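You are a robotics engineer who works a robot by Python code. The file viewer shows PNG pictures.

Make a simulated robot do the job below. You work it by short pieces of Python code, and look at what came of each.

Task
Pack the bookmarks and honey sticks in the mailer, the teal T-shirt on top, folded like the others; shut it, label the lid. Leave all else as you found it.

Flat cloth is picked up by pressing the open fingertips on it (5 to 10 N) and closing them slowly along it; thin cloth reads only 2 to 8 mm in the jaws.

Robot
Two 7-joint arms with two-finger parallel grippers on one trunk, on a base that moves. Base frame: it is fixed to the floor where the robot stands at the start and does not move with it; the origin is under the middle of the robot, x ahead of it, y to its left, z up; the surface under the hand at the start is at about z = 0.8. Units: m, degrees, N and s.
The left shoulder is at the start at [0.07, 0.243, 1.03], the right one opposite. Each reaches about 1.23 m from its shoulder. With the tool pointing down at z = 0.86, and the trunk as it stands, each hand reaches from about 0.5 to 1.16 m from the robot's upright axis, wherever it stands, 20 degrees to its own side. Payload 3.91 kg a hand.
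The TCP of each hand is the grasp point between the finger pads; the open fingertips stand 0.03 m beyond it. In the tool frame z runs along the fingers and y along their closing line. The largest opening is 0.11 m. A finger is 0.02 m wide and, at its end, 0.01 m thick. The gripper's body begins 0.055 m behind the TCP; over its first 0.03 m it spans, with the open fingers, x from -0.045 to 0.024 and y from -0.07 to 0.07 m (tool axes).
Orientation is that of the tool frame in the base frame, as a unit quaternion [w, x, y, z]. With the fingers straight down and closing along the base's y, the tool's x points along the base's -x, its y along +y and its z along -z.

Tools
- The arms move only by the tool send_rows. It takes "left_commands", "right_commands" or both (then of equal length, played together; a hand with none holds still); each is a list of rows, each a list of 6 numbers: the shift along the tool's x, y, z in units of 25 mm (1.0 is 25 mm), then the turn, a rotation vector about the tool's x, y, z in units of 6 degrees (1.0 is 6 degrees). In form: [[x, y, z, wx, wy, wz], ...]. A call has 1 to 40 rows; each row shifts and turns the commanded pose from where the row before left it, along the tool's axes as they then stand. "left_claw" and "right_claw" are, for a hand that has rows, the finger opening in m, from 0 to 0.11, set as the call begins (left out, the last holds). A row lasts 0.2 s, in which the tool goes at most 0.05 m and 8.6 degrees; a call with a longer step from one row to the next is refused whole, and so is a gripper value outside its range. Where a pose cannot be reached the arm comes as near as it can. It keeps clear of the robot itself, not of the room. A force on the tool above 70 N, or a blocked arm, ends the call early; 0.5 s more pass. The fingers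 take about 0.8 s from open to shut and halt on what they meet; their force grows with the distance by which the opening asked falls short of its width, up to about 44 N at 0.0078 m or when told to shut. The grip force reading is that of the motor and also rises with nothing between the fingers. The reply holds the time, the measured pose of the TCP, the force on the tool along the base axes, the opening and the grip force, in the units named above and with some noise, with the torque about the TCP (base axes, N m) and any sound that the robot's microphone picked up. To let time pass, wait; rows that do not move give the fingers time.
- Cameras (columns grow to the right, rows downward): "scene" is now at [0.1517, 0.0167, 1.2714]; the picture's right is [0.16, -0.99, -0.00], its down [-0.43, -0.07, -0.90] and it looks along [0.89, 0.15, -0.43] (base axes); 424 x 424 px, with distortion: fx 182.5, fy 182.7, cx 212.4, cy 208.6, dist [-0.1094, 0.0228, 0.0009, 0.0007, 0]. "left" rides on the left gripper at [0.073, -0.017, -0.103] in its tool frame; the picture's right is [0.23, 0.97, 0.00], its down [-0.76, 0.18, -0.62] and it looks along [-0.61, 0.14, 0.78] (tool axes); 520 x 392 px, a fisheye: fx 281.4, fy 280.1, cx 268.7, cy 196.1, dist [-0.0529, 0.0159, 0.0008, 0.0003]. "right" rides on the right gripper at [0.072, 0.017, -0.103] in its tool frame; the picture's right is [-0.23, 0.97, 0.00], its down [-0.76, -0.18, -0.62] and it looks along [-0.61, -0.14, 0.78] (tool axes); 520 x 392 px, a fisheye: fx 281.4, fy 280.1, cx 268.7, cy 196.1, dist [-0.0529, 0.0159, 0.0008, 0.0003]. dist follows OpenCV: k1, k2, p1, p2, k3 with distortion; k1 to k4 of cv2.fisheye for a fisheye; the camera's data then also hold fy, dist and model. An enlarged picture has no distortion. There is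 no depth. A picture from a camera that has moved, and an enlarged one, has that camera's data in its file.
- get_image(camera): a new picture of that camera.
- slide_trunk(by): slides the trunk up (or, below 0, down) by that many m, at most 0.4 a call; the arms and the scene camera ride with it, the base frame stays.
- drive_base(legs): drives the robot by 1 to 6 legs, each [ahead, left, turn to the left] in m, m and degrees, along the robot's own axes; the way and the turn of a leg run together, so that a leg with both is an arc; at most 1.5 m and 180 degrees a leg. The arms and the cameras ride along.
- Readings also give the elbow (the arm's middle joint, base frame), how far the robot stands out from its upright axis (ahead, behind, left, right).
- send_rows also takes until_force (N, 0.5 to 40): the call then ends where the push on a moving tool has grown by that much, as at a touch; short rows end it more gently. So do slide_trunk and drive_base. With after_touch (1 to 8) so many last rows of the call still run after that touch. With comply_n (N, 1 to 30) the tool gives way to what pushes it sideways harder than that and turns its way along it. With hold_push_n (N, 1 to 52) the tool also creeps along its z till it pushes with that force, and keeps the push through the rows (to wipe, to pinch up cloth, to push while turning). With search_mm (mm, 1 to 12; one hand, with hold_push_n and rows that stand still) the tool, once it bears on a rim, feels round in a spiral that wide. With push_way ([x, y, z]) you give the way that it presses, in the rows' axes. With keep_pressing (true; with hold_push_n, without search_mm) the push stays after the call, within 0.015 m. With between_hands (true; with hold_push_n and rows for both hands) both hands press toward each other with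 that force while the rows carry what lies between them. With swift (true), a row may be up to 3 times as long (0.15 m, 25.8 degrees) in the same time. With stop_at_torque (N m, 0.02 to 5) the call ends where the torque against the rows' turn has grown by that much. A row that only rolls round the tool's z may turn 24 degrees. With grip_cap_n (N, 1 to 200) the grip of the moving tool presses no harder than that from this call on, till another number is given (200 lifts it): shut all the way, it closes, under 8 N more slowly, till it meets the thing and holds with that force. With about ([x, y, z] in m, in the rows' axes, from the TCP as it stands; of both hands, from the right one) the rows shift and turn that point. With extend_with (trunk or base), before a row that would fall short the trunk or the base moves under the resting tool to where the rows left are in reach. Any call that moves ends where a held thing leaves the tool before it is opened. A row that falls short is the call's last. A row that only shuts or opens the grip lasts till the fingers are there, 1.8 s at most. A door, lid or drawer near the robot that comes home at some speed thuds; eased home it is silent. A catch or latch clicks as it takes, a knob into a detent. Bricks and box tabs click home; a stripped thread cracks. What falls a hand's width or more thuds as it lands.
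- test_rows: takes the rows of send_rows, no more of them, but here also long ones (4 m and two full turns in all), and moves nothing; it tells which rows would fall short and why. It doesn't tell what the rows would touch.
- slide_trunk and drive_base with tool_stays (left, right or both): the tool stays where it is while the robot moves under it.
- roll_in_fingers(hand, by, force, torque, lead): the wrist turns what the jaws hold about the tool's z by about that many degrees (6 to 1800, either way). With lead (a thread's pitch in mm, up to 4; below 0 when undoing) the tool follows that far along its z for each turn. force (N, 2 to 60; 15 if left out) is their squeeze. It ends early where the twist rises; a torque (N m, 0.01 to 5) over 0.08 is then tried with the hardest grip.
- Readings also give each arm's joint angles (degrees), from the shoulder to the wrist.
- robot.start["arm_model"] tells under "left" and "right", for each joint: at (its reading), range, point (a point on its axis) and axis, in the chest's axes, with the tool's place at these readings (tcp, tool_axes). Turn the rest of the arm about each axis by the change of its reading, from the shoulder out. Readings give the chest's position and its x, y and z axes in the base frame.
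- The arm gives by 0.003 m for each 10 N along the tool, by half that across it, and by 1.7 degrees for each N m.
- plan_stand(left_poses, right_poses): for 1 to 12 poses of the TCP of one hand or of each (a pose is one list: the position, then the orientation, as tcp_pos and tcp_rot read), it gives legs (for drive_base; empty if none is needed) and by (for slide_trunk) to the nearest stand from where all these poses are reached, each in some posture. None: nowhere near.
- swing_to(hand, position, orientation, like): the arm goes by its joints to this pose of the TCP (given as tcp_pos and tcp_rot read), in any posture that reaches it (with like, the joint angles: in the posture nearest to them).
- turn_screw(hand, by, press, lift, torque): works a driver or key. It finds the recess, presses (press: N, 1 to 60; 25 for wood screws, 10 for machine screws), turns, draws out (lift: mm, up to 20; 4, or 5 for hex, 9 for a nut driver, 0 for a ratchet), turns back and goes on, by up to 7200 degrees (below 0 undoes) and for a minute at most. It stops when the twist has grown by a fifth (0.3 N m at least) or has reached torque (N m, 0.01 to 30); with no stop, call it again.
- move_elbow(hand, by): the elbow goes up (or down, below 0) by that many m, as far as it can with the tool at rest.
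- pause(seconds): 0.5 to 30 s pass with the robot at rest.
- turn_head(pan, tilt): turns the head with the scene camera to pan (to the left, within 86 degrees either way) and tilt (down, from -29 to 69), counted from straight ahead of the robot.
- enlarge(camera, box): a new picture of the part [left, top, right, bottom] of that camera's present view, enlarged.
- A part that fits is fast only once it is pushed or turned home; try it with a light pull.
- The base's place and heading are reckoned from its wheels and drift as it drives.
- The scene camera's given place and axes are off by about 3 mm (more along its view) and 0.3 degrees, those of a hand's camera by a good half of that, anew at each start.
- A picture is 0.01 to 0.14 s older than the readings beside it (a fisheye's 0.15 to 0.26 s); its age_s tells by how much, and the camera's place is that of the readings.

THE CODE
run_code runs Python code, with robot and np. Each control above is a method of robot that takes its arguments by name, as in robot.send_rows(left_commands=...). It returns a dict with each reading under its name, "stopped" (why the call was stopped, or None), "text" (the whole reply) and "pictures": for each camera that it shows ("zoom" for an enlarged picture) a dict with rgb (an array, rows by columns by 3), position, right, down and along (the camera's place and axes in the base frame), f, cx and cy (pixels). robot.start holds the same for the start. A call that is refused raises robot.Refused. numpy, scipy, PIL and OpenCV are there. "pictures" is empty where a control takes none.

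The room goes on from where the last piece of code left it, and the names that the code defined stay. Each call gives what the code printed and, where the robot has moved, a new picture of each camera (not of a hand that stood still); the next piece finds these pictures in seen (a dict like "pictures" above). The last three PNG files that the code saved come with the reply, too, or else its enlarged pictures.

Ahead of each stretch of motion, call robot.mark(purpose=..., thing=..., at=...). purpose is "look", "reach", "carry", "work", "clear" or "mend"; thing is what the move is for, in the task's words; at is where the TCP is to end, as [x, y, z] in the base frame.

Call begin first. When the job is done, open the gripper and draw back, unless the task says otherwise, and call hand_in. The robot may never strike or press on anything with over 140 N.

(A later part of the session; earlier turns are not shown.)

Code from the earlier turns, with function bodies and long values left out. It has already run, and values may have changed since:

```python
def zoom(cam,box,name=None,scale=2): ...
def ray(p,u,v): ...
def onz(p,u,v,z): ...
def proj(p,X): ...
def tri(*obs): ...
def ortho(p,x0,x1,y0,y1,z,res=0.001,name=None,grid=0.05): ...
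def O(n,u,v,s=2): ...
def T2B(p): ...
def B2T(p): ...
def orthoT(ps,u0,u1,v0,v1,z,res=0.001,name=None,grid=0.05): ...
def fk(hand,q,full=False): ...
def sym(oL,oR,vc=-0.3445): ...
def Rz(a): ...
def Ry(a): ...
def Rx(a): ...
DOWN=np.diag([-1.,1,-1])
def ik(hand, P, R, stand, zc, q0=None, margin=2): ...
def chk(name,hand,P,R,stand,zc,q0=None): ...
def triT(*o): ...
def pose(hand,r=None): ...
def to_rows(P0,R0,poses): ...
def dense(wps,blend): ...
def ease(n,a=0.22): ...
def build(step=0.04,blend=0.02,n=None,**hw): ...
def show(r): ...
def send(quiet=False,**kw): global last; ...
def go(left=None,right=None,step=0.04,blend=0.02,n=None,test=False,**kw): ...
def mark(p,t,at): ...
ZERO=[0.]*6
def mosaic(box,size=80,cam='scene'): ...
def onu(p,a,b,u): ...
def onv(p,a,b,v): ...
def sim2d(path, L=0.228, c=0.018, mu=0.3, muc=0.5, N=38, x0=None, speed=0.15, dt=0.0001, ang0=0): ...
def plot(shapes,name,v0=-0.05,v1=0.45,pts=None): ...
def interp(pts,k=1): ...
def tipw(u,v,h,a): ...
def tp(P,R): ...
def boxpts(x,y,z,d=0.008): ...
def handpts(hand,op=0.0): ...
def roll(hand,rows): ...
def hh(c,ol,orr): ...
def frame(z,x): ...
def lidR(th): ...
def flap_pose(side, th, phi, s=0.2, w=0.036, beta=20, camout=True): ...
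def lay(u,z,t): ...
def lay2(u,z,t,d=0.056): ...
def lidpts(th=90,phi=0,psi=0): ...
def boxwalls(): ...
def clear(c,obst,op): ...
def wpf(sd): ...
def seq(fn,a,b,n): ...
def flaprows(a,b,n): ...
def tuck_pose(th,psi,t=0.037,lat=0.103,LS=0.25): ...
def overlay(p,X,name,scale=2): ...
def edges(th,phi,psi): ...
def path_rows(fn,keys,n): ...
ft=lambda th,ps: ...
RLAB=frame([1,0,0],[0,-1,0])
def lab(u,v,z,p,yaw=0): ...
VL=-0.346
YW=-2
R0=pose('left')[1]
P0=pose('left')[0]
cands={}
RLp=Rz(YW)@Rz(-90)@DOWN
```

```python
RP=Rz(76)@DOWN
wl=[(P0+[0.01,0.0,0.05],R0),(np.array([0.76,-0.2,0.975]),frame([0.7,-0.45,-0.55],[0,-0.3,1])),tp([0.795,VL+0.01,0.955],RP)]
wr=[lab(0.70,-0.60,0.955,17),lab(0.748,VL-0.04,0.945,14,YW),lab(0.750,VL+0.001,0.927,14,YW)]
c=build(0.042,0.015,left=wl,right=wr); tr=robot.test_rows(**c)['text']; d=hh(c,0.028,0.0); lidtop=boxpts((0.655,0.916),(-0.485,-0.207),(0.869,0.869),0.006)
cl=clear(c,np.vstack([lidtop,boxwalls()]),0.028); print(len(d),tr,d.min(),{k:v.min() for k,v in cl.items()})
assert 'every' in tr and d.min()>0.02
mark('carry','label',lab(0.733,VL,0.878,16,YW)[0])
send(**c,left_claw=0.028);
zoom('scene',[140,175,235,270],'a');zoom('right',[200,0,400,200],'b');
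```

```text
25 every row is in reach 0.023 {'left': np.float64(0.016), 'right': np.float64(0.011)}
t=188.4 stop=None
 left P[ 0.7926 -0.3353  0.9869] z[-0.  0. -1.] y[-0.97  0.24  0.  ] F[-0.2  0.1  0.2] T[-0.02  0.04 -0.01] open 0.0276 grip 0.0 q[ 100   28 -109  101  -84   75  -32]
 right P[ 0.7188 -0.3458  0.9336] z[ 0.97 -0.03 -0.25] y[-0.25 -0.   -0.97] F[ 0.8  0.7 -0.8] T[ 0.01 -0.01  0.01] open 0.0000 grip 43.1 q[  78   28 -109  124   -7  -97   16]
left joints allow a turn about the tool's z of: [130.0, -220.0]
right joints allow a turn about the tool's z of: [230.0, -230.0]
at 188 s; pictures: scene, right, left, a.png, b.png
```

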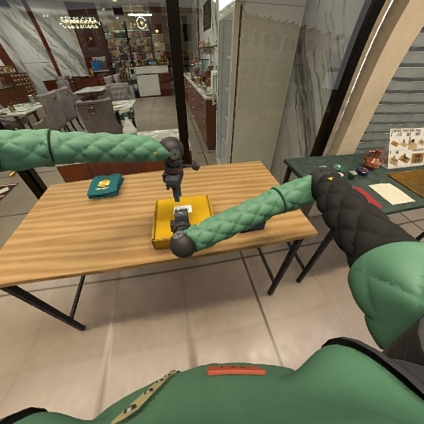

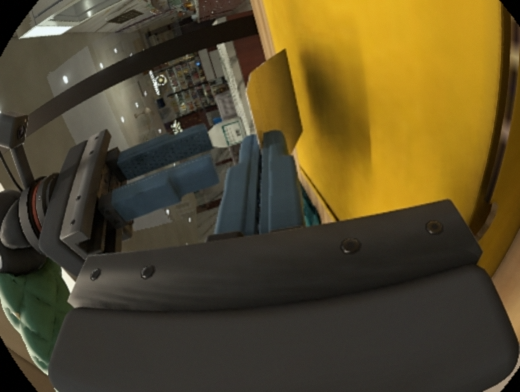

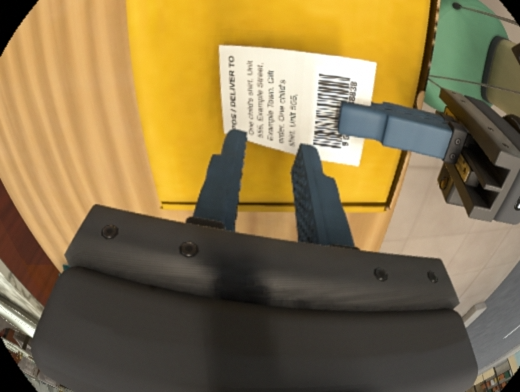

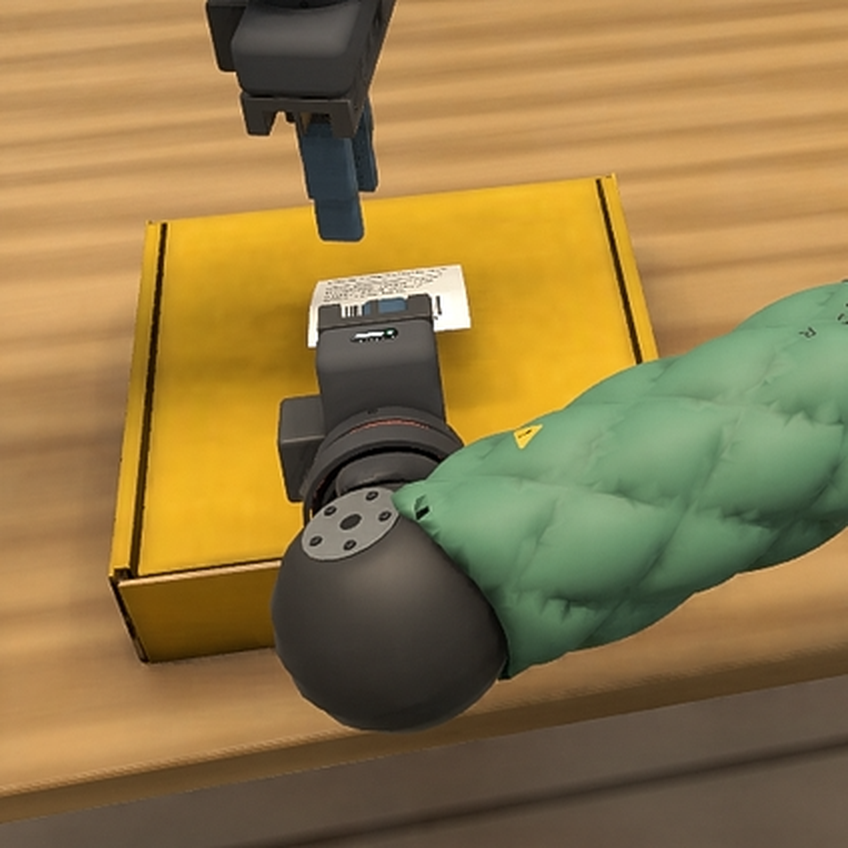

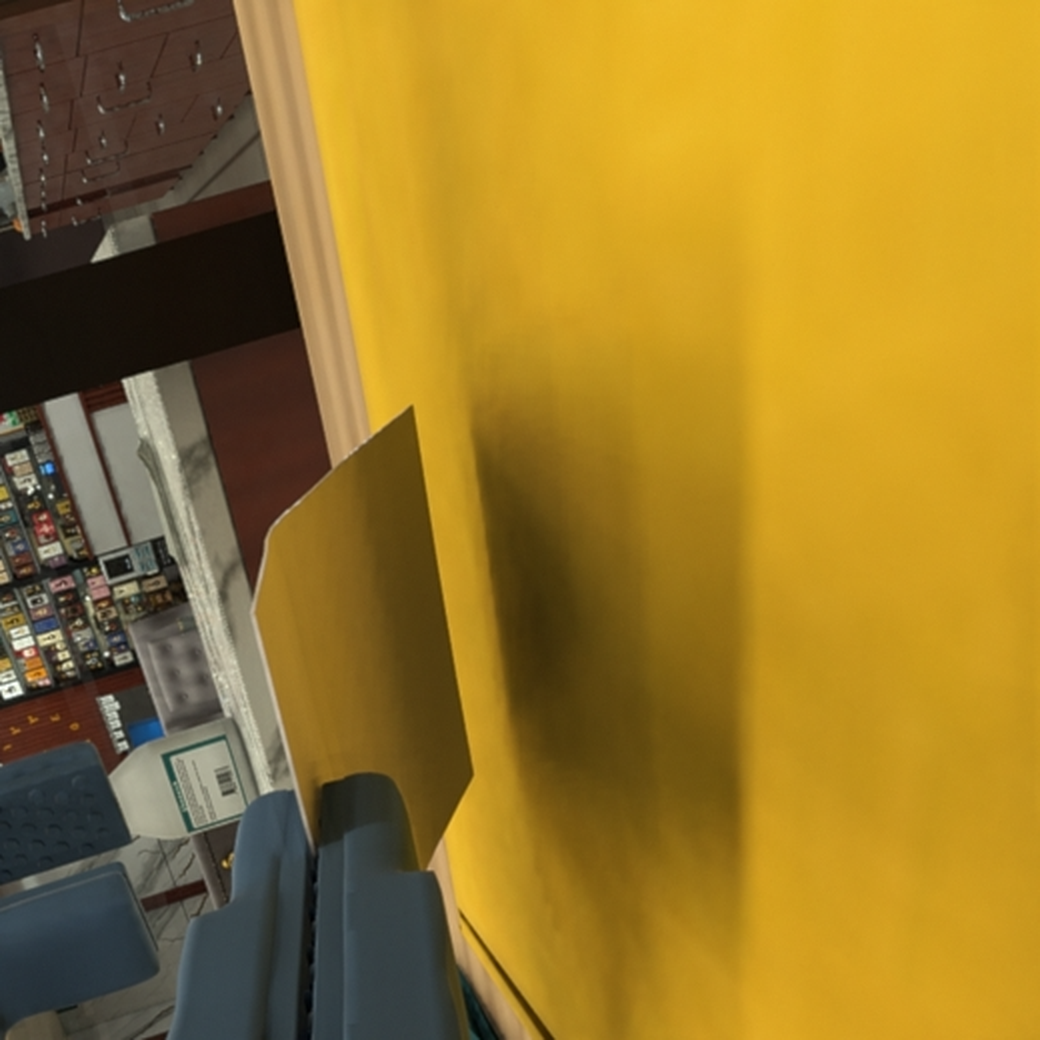

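```python
print('far R',triT(O('b',412,405),(seen['left'],220,45)),'near R',triT(O('b',254,610),(seen['left'],377,62)))
wr=[lab(0.748,VL,0.915,14,YW),lab(0.738,VL,0.896,15,YW),lab(0.7335,VL,0.8795,16,YW)]
c=build(0.011,0.004,right=wr,left=[tp([0.795,VL+0.002,0.915],RP)]); print(len(c['right_commands']),hh(c,0.028,0).min(),clear(c,boxwalls(),0)['right'].min())
send(**c);
zoom('right',[200,0,400,200],'b');zoom('left',[170,10,420,200],'c');
```

```text
far R (array([ 0.8277, -0.386 ,  0.883 ]), [0.002, 0.002]) near R (array([ 0.7302, -0.3831,  0.9314]), [0.0017, 0.0017])
6 0.027 0.01
t=190.6 stop=None
 left P[ 0.7958 -0.344   0.9451] z[-0.  0. -1.] y[-0.97  0.24  0.  ] F[0.2 0.6 0. ] T[0.   0.01 0.  ] open 0.0276 grip 0.1 q[  98   27 -110  100  -86   73  -31]
 right P[ 0.7055 -0.3432  0.8877] z[ 0.96 -0.03 -0.27] y[-0.27  0.01 -0.96] F[ 1.3 -0.6 -1.1] T[ 0.04 -0.02 -0.05] open 0.0000 grip 43.8 q[  74   28 -110  122  -10  -97   18]
left joints allow a turn about the tool's z of: [140.0, -200.0]
right joints allow a turn about the tool's z of: [230.0, -230.0]
at 191 s; pictures: scene, right, left, b.png, c.png
```

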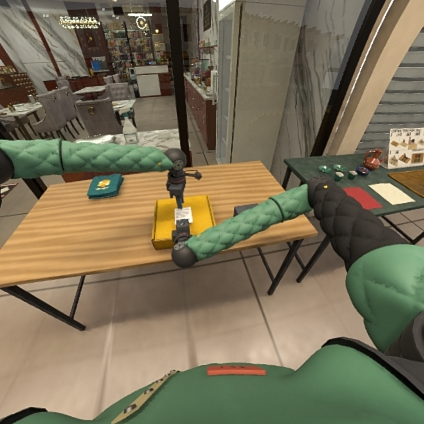

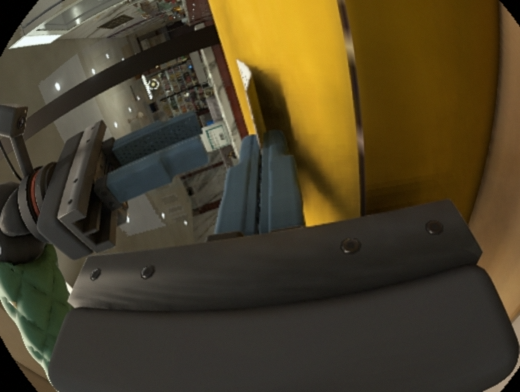

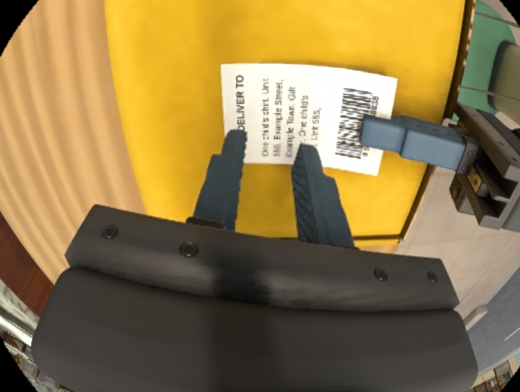

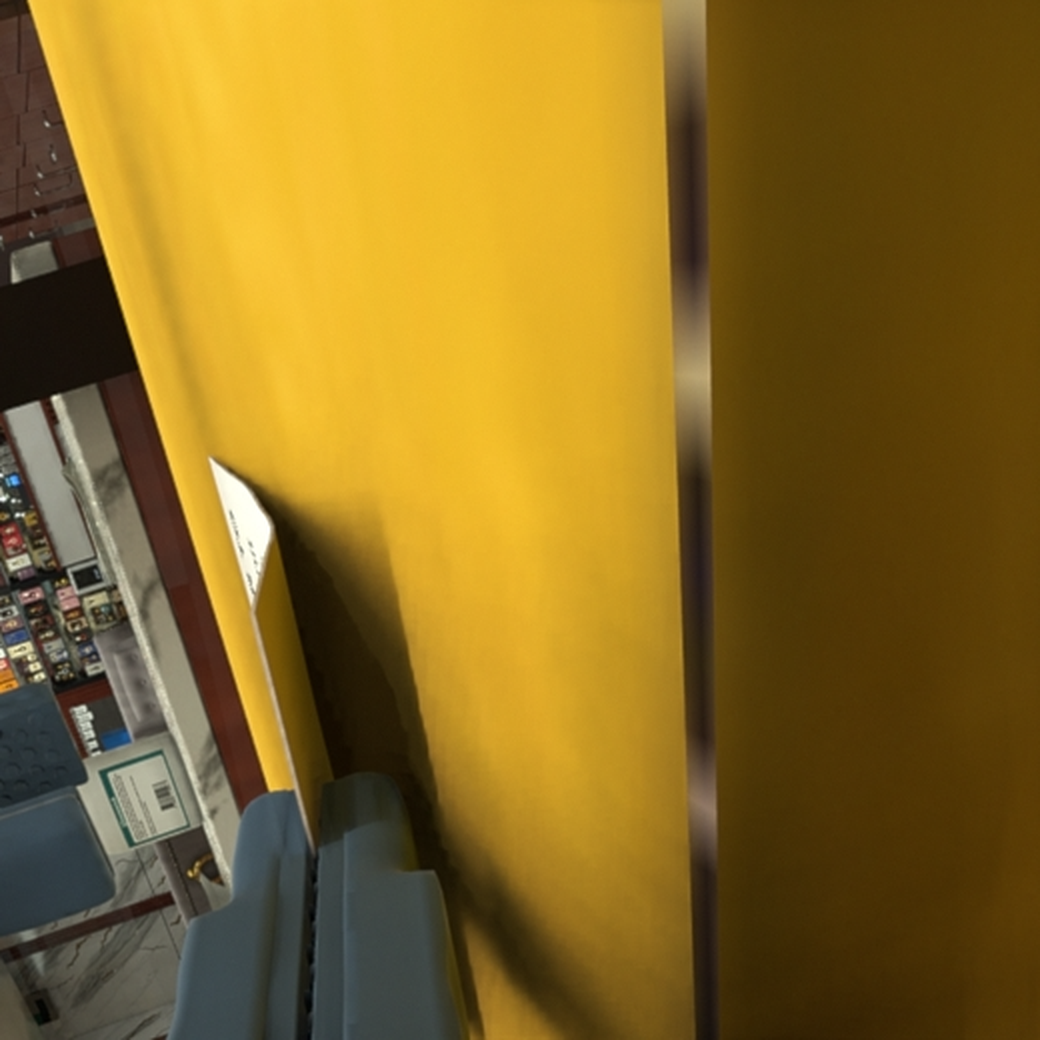

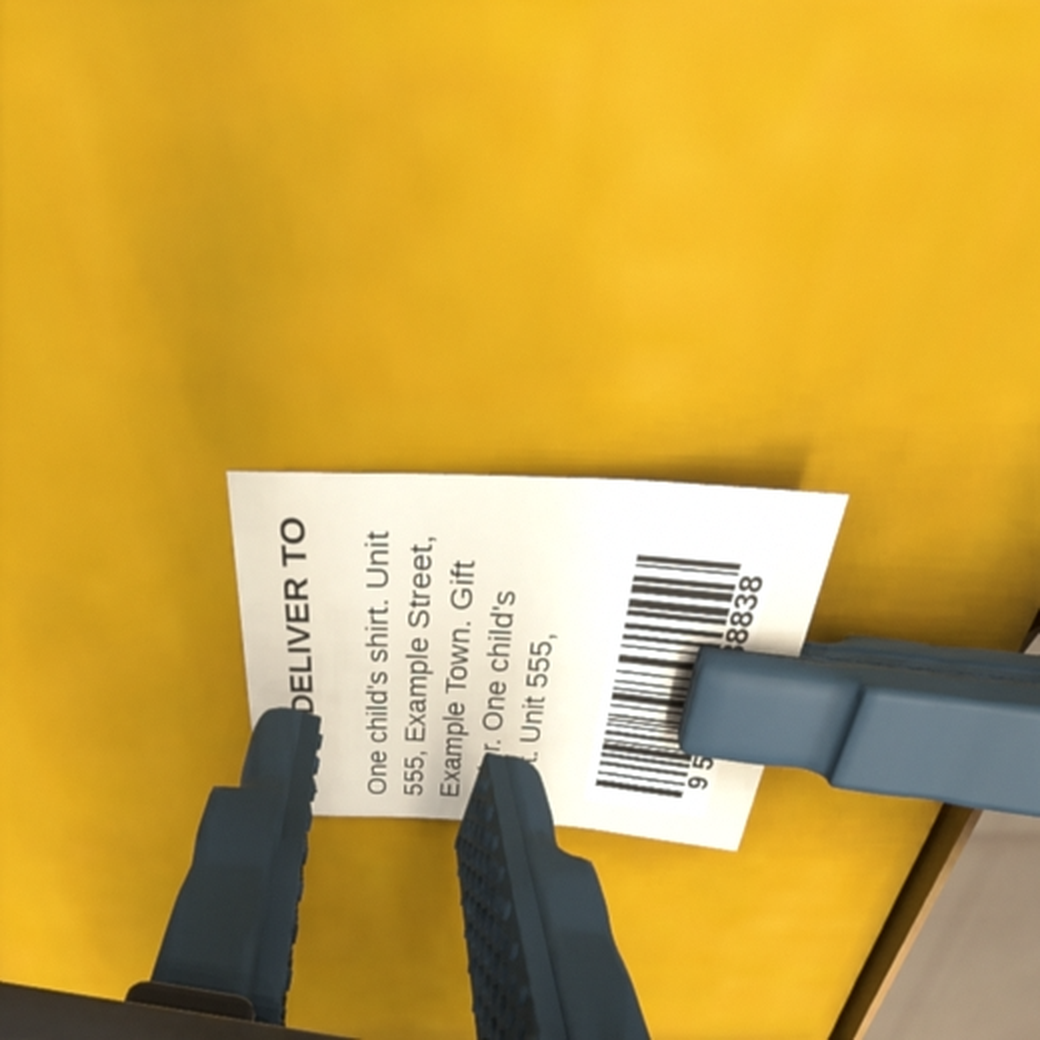

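```python
for px in [(227,471),(849,494),(738,852)]: print(B2T(onz(*O('c',*px),0.868 if px[0]<300 else 0.885)))
mark('work','label',[0.811,VL,0.897])
go(left=[tp([0.811,VL+0.001,0.876],RP)],step=0.025,left_claw=0.006,quiet=True)
go(left=[tp([0.811,VL+0.001,0.862],RP)],n=3,until_force=5)
send(left_commands=[ZERO]*4,hold_push_n=7);
Pr,Rr=pose('right')
mark('clear','label',Pr+[-0.06,0,0.01])
send(right_commands=[[0,-0.04,0,0,0,0]],right_claw=0.006,quiet=True)
Pr,Rr=pose('right')
go(right=[(Pr+[-0.03,0.001,0.002],Rr),(Pr+[-0.055,0.0,0.012],Rr)],step=0.02,blend=0.005);
zoom('right',[200,0,400,200],'b');zoom('left',[170,10,470,220],'c');
```

```text
[ 0.8265 -0.382   0.868 ]
[ 0.7158 -0.3797  0.885 ]
[ 0.7173 -0.3047  0.885 ]
t=193.5 stop=stopped in row 3 (left hand): the force on the tool changed by as much as was asked; the commanded pose now lies on the row's line, as far along as the tool got
 left P[ 0.8119 -0.3446  0.9001] z[-0. -0. -1.] y[-0.97  0.24  0.  ] F[1.5 0.4 0.3] T[ 0.02 -0.05  0.  ] open 0.0072 grip 0.5 q[  94   26 -111   96  -88   71  -33]
 right P[ 0.7053 -0.3434  0.8871] z[ 0.96 -0.03 -0.27] y[-0.27  0.01 -0.96] F[-0.1 -0.2 -0.1] T[-0.01  0.01  0.01] open 0.0000 grip 43.3 q[  74   28 -111  122  -10  -97   18]
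left joints allow a turn about the tool's z of: [130.0, -200.0]
stopped in row 3 (left hand): the force on the tool changed by as much as was asked; the commanded pose now lies on the row's line, as far along as the tool got
t=194.5 stop=None
 left P[ 0.8114 -0.3445  0.8998] z[ 0. -0. -1.] y[-0.97  0.24 -0.  ] F[-1.8 -0.9  8.1] T[ 0.03 -0.06  0.04] open 0.0071 grip 0.1 q[  94   26 -111   96  -88   71  -33]
 right P[ 0.7051 -0.3434  0.8872] z[ 0.96 -0.03 -0.27] y[-0.27  0.01 -0.96] F[ 0.3 -1.3  0.3] T[-0.17  0.04  0.  ] open 0.0000 grip 43.1 q[  74   28 -111  122  -10  -97   18]
left joints allow a turn about the tool's z of: [130.0, -200.0]
t=196.6 stop=None
 left P[ 0.8115 -0.3446  0.8998] z[-0. -0. -1.] y[-0.97  0.24  0.  ] F[-1.   0.7  8.9] T[ 0.06 -0.01 -0.01] open 0.0071 grip 0.0 q[  94   26 -111   96  -88   71  -33]
 right P[ 0.6512 -0.3424  0.9015] z[ 0.96 -0.03 -0.27] y[-0.27  0.01 -0.96] F[ 0.7 -0.3 -0.7] T[0.   0.   0.03] open 0.0059 grip 0.0 q[  74   27 -111  128  -11 -103   17]
right joints allow a turn about the tool's z of: [230.0, -230.0]
at 197 s; pictures: scene, right, left, b.png, c.png
```

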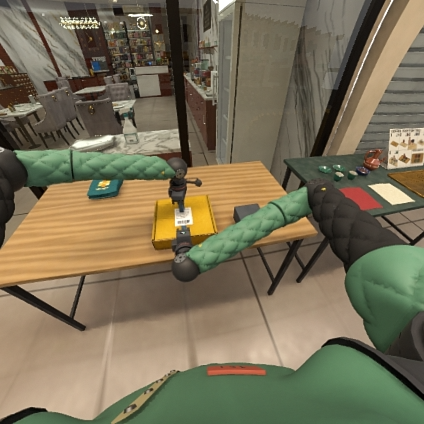

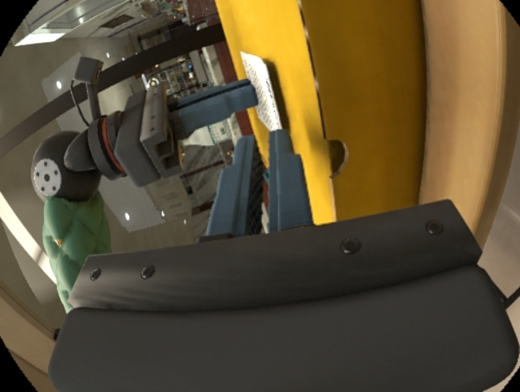

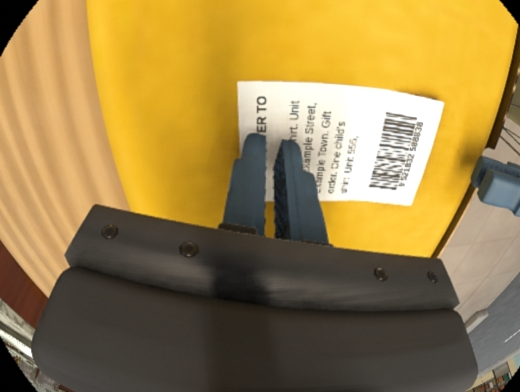

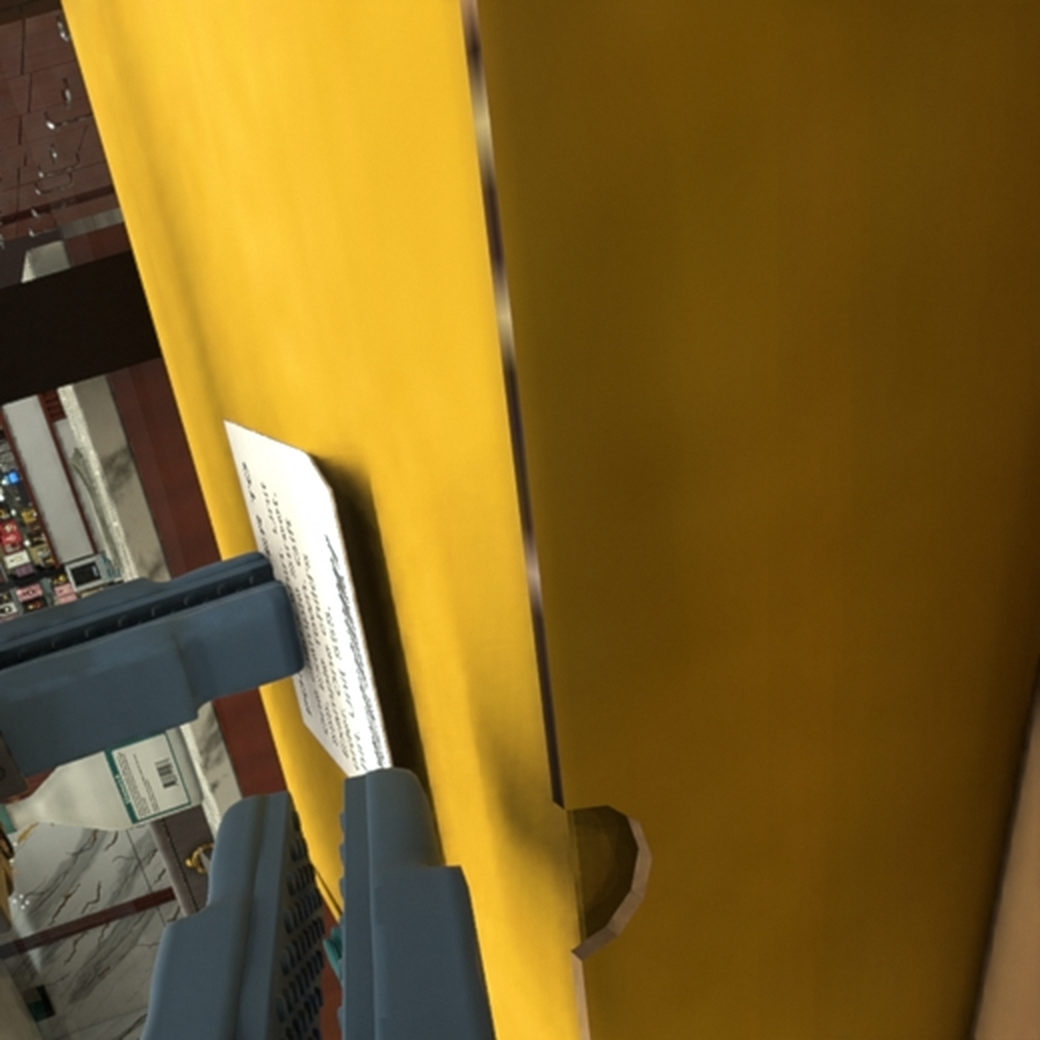

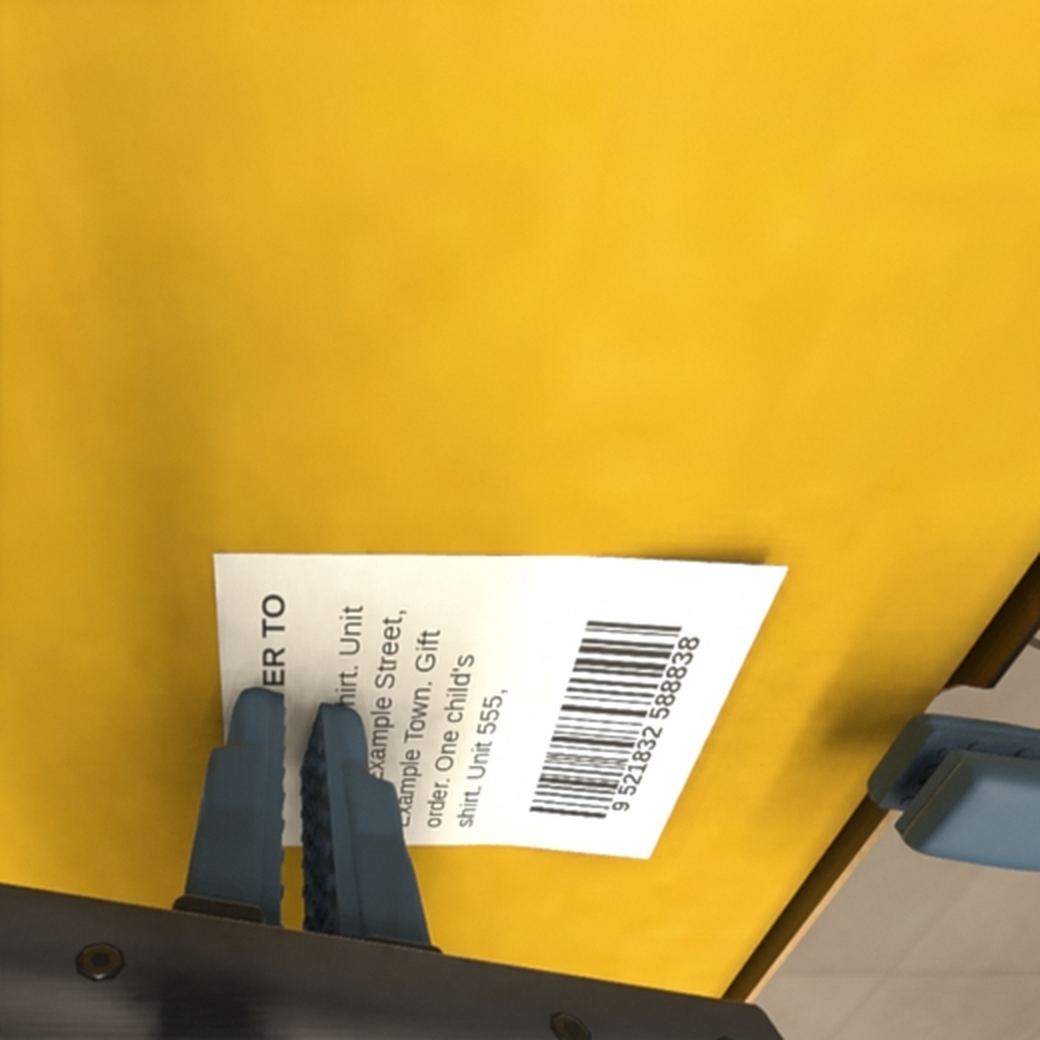

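```python
Pr,Rr=pose('right')
wr=[(np.array([0.612,VL,0.897]),Rr),lab(0.640,VL,0.850,12,YW)]
wl=[tp([0.808,VL+0.002,0.882],RP),tp([0.775,VL+0.002,0.882],RP),tp([0.772,VL+0.002,0.874],RP)]
c=build(0.02,0.006,left=wl,right=wr); tr=robot.test_rows(**c)['text']; cl=clear(c,np.vstack([boxwalls()-[0.004,0,0],boxpts((0.60,0.66),(-0.5,-0.2),(0.8,0.8),0.005)]),0.006)['right']; print(tr,cl)
assert 'every' in tr and cl.min()>0.006
mark('work','label',[0.772,VL,0.899])
send(**c,quiet=True)
go(left=[tp([0.772,VL+0.002,0.864],RP)],n=3,until_force=5,quiet=True)
send(left_commands=[ZERO]*5,hold_push_n=8);
mark('work','label',[0.733,VL,0.898])
go(left=[tp([0.769,VL+0.003,0.884],RP),tp([0.736,VL+0.003,0.884],RP),tp([0.733,VL+0.003,0.874],RP)],step=0.02,blend=0.005,quiet=True)
go(left=[tp([0.733,VL+0.003,0.862],RP)],n=3,until_force=5,quiet=True)
send(left_commands=[ZERO]*5,hold_push_n=8);
zoom('left',[100,10,440,220],'c');zoom('scene',[145,195,225,265],'a');
```

```text
every row is in reach [0.013 0.012 0.016 0.012 0.011]
t=199.1 stop=stopped in row 3 (left hand): the force on the tool changed by as much as was asked; the commanded pose now lies on the row's line, as far along as the tool got
 left P[ 0.7714 -0.3432  0.8997] z[ 0. -0. -1.] y[-0.97  0.24 -0.  ] F[0.  0.1 1.2] T[ 0.03 -0.04  0.01] open 0.0072 grip 0.1 q[  95   27 -111  102  -90   70  -28]
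 right P[ 0.6095 -0.3467  0.8549] z[ 0.98 -0.03 -0.21] y[-0.21  0.01 -0.98] F[-1.5  0.  -0.3] T[-0.01 -0.03  0.  ] open 0.0059 grip 0.1 q[  70   26 -117  128  -20 -108   19]
left joints allow a turn about the tool's z of: [140.0, -200.0]
stopped in row 3 (left hand): the force on the tool changed by as much as was asked; the commanded pose now lies on the row's line, as far along as the tool got
t=200.2 stop=None
 left P[ 0.7715 -0.3433  0.8996] z[ 0.  0. -1.] y[-0.97  0.24 -0.  ] F[-2.3  2.2  8.8] T[ 0.12 -0.02  0.  ] open 0.0068 grip 0.0 q[  95   27 -111  102  -90   70  -28]
 right P[ 0.6093 -0.3464  0.8548] z[ 0.98 -0.03 -0.21] y[-0.21  0.01 -0.98] F[-0.1  0.9 -0.1] T[ 0.   -0.02 -0.01] open 0.0059 grip 0.1 q[  70   26 -117  128  -20 -108   19]
left joints allow a turn about the tool's z of: [140.0, -200.0]
t=202.7 stop=stopped in row 3 (left hand): the force on the tool changed by as much as was asked; the commanded pose now lies on the row's line, as far along as the tool got
 left P[ 0.7325 -0.343   0.8985] z[-0. -0. -1.] y[-0.97  0.24  0.  ] F[-0.  -2.1  1.2] T[-0.03 -0.    0.  ] open 0.0072 grip 0.0 q[  95   28 -111  107  -92   71  -24]
 right P[ 0.6095 -0.3467  0.8549] z[ 0.98 -0.03 -0.21] y[-0.21  0.01 -0.98] F[-0.2 -0.3 -0.2] T[0.05 0.04 0.01] open 0.0059 grip 0.0 q[  70   26 -117  128  -20 -108   19]
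left joints allow a turn about the tool's z of: [140.0, -200.0]
stopped in row 3 (left hand): the force on the tool changed by as much as was asked; the commanded pose now lies on the row's line, as far along as the tool got
t=203.8 stop=None
 left P[ 0.7326 -0.3431  0.8983] z[-0. -0. -1.] y[-0.97  0.24  0.  ] F[-1.3  2.1  8. ] T[ 0.11 -0.03  0.02] open 0.0071 grip 0.0 q[  95   28 -111  107  -92   71  -24]
 right P[ 0.6093 -0.3463  0.8548] z[ 0.98 -0.03 -0.21] y[-0.21  0.01 -0.98] F[ 0.   0.1 -0.1] T[-0.01  0.    0.02] open 0.0059 grip 0.0 q[  70   26 -117  128  -20 -108   19]
left joints allow a turn about the tool's z of: [140.0, -200.0]
at 204 s; pictures: scene, right, left, c.png, a.png
```

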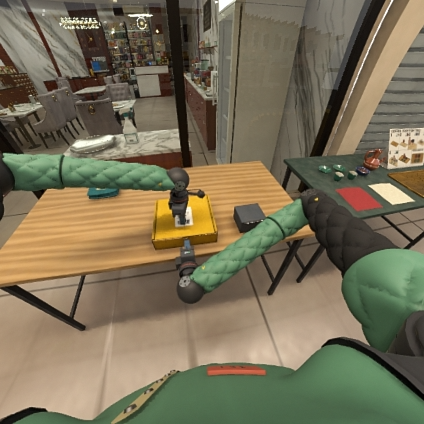

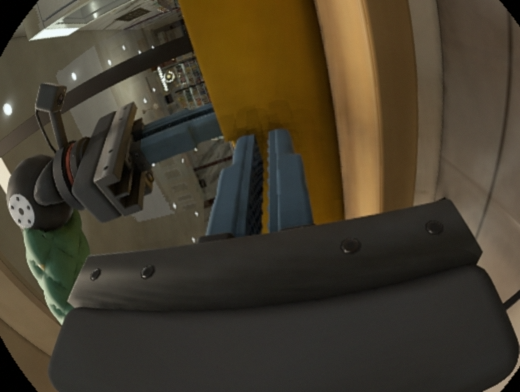

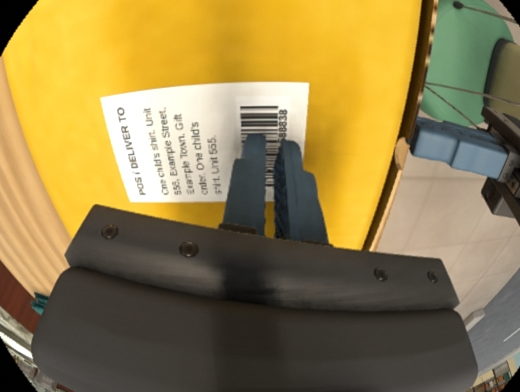

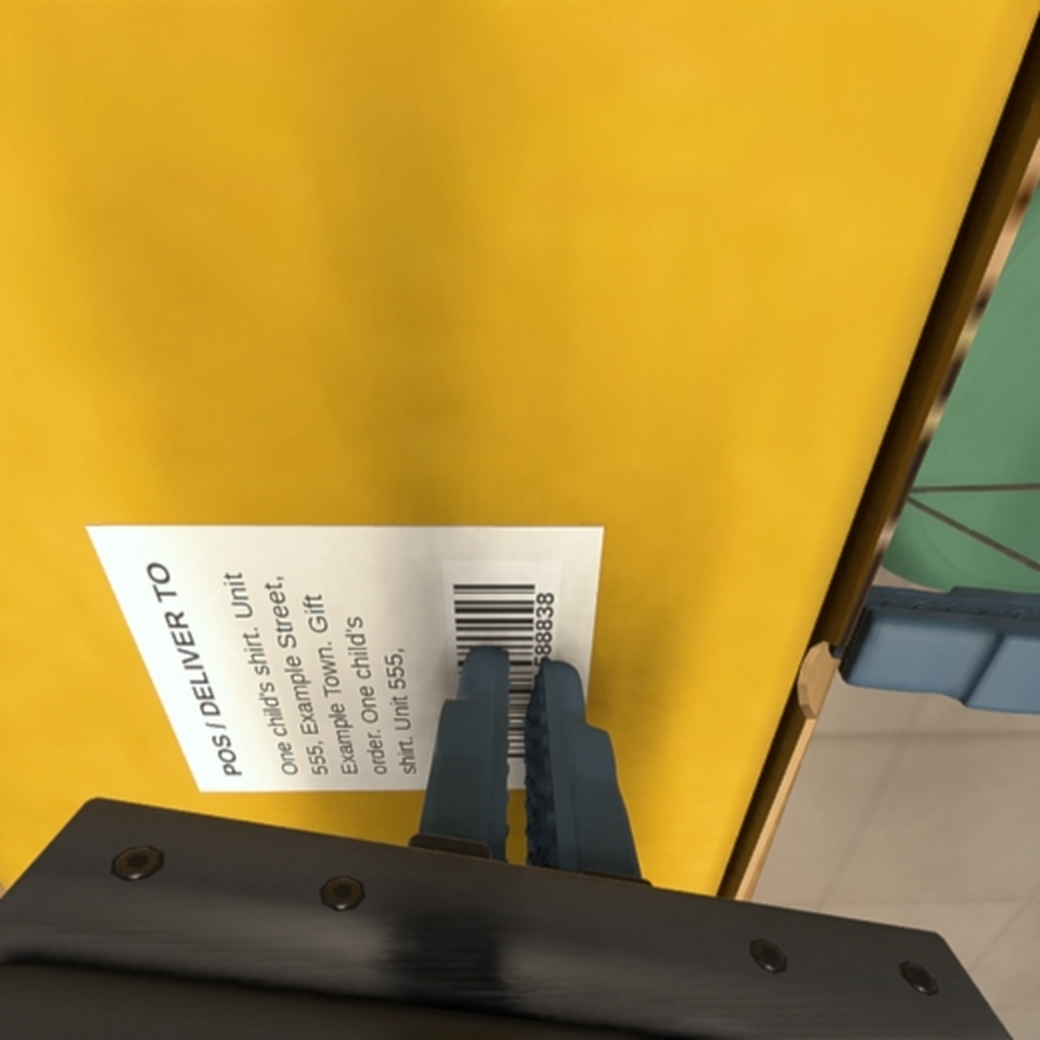

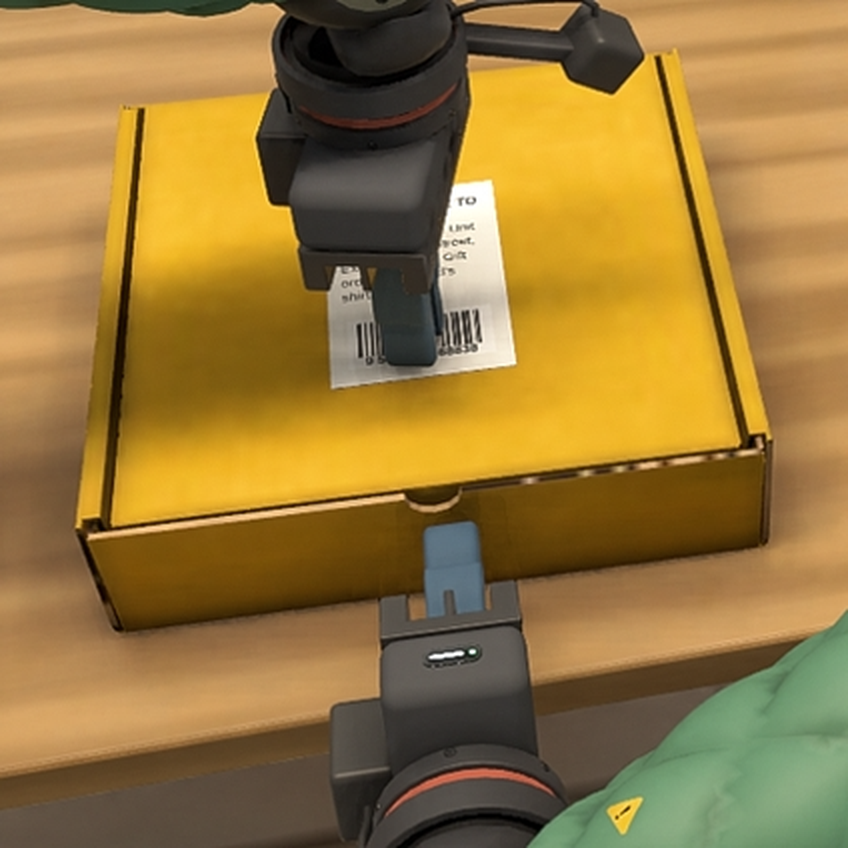

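```python
mark('work','mailer',[0.629,VL,0.856])
go(right=[lab(0.659,VL-0.001,0.850,12,YW)],n=6,until_force=7);
zoom('left',[340,10,500,230],'c');zoom('scene',[145,195,225,265],'a');
```

```text
t=205.7 stop=stopped in row 6 (right hand): the force on the tool changed by as much as was asked; the commanded pose now lies on the row's line, as far along as the tool got
 left P[ 0.7347 -0.3445  0.8979] z[-0.  0. -1.] y[-0.97  0.24  0.  ] F[ 0.5 -1.2  2. ] T[-0.06 -0.02 -0.02] open 0.0075 grip 0.8 q[  95   28 -111  107  -92   71  -24]
 right P[ 0.6248 -0.3475  0.8558] z[ 0.98 -0.03 -0.21] y[-0.21  0.01 -0.98] F[0.3 0.1 0.1] T[-0.    0.02 -0.01] open 0.0059 grip 0.1 q[  70   26 -116  127  -20 -106   19]
right joints allow a turn about the tool's z of: [230.0, -230.0]
stopped in row 6 (right hand): the force on the tool changed by as much as was asked; the commanded pose now lies on the row's line, as far along as the tool got
at 206 s; pictures: scene, right, c.png, a.png
```

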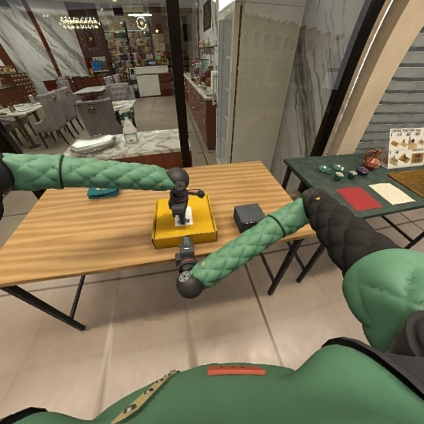

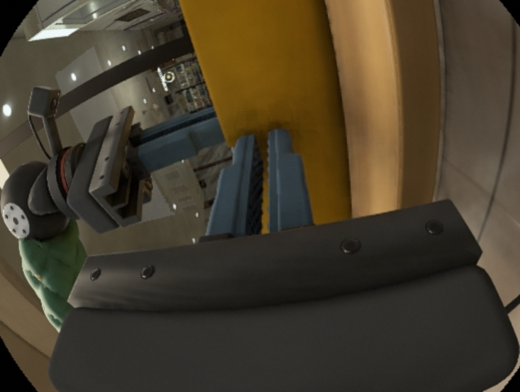

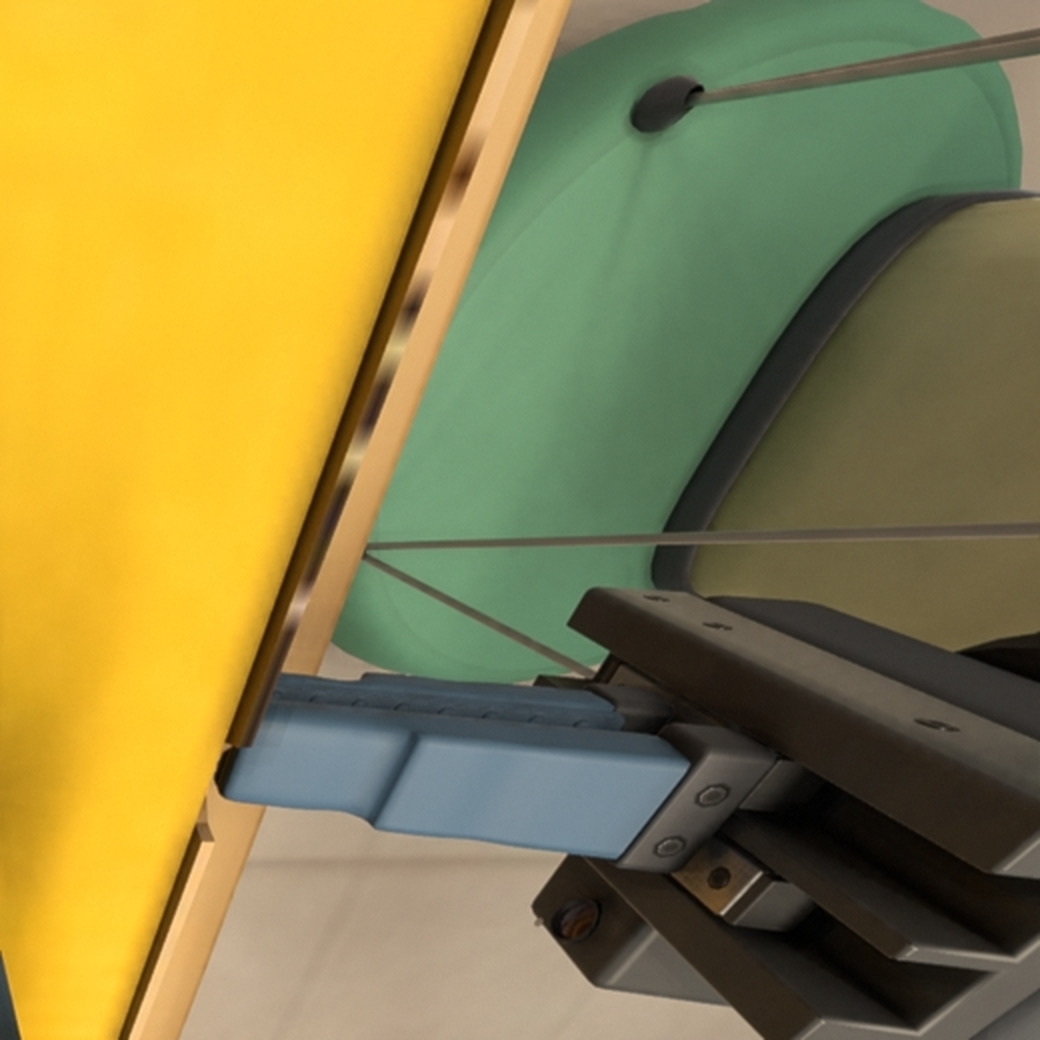

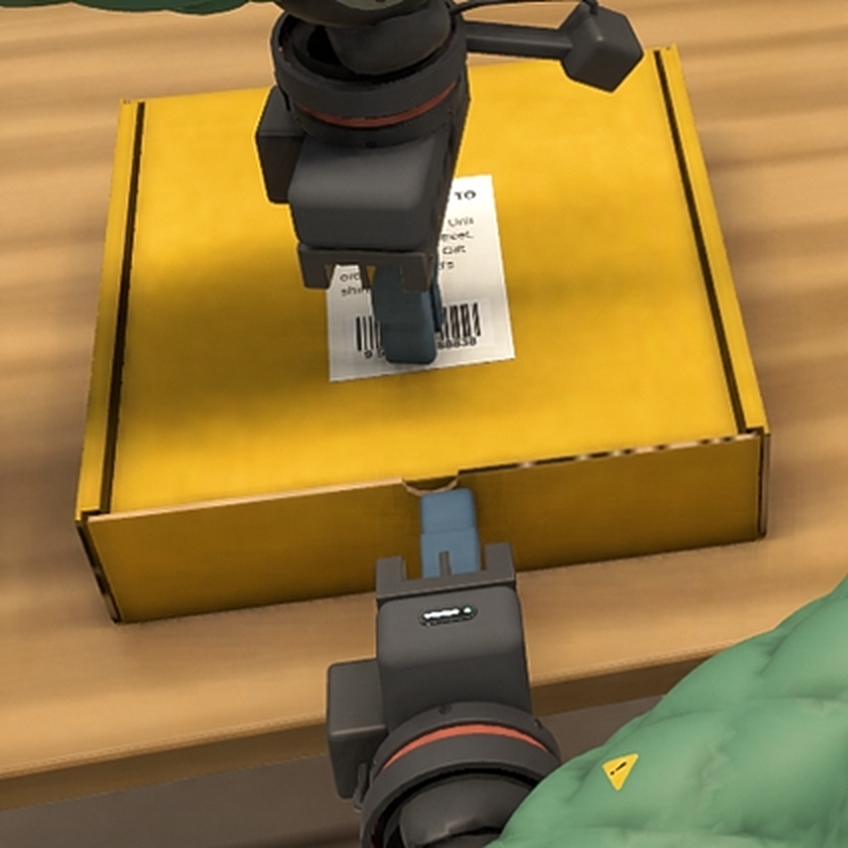

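```python
Pl,Rl=pose('left');Pr,Rr=pose('right')
mark('clear','mailer',[0.70,-0.12,1.06])
go(left=[(Pl+[0,0.003,0.055],Rl)],right=[(Pr+[-0.018,-0.004,0.012],Rr),(Pr+[-0.022,-0.025,0.06],Rr)],step=0.03,blend=0.006,quiet=True)
zoom('right',[190,0,400,200],'b')
wl=[([0.71,-0.13,1.06],Rl)]; wr=[([0.62,-0.58,1.03],Ry(20)@Rr)]
go(left=wl,right=wr,test=True)
go(left=wl,right=wr,left_claw=0.11,right_claw=0.11);
zoom('scene',[140,180,230,270],'a');zoom('scene',[60,130,330,300],'d');
```

```text
8 rows right hand would fall short: row 5, 6, 7, 8 (row 5: joint 4 at its end (1 is at the shoulder); short by 0.005 m and 0.0 degrees; the last pose is in reach with the trunk moved by 0.05 m; with extend_with the robot looks for a place from which the rows are in reach)
t=208.9 stop=None
 left P[ 0.7164 -0.2044  1.0214] z[-0.  0. -1.] y[-0.97  0.24  0.  ] F[-0.   0.2 -0.5] T[-0.02  0.02  0.  ] open 0.1098 grip 0.0 q[ 104   45 -109  116  -85   78  -33]
 right P[ 0.6122 -0.4961  0.9836] z[ 0.92 -0.04 -0.4 ] y[-0.4   0.01 -0.92] F[ 0.4 -0.1 -1. ] T[-0.03 -0.01  0.04] open 0.1099 grip 0.1 q[  82   49 -109  145    0  -95   13]
right hand out of reach, approached as far as the arm can: row 5 (row 5: joint 4 at its end (1 is at the shoulder); short by 0.012 m and 1.0 degrees)
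left joints allow a turn about the tool's z of: [130.0, -200.0]
right joints allow a turn about the tool's z of: [260.0, -220.0]
at 209 s; pictures: scene, right, left, b.png, a.png, d.png
```

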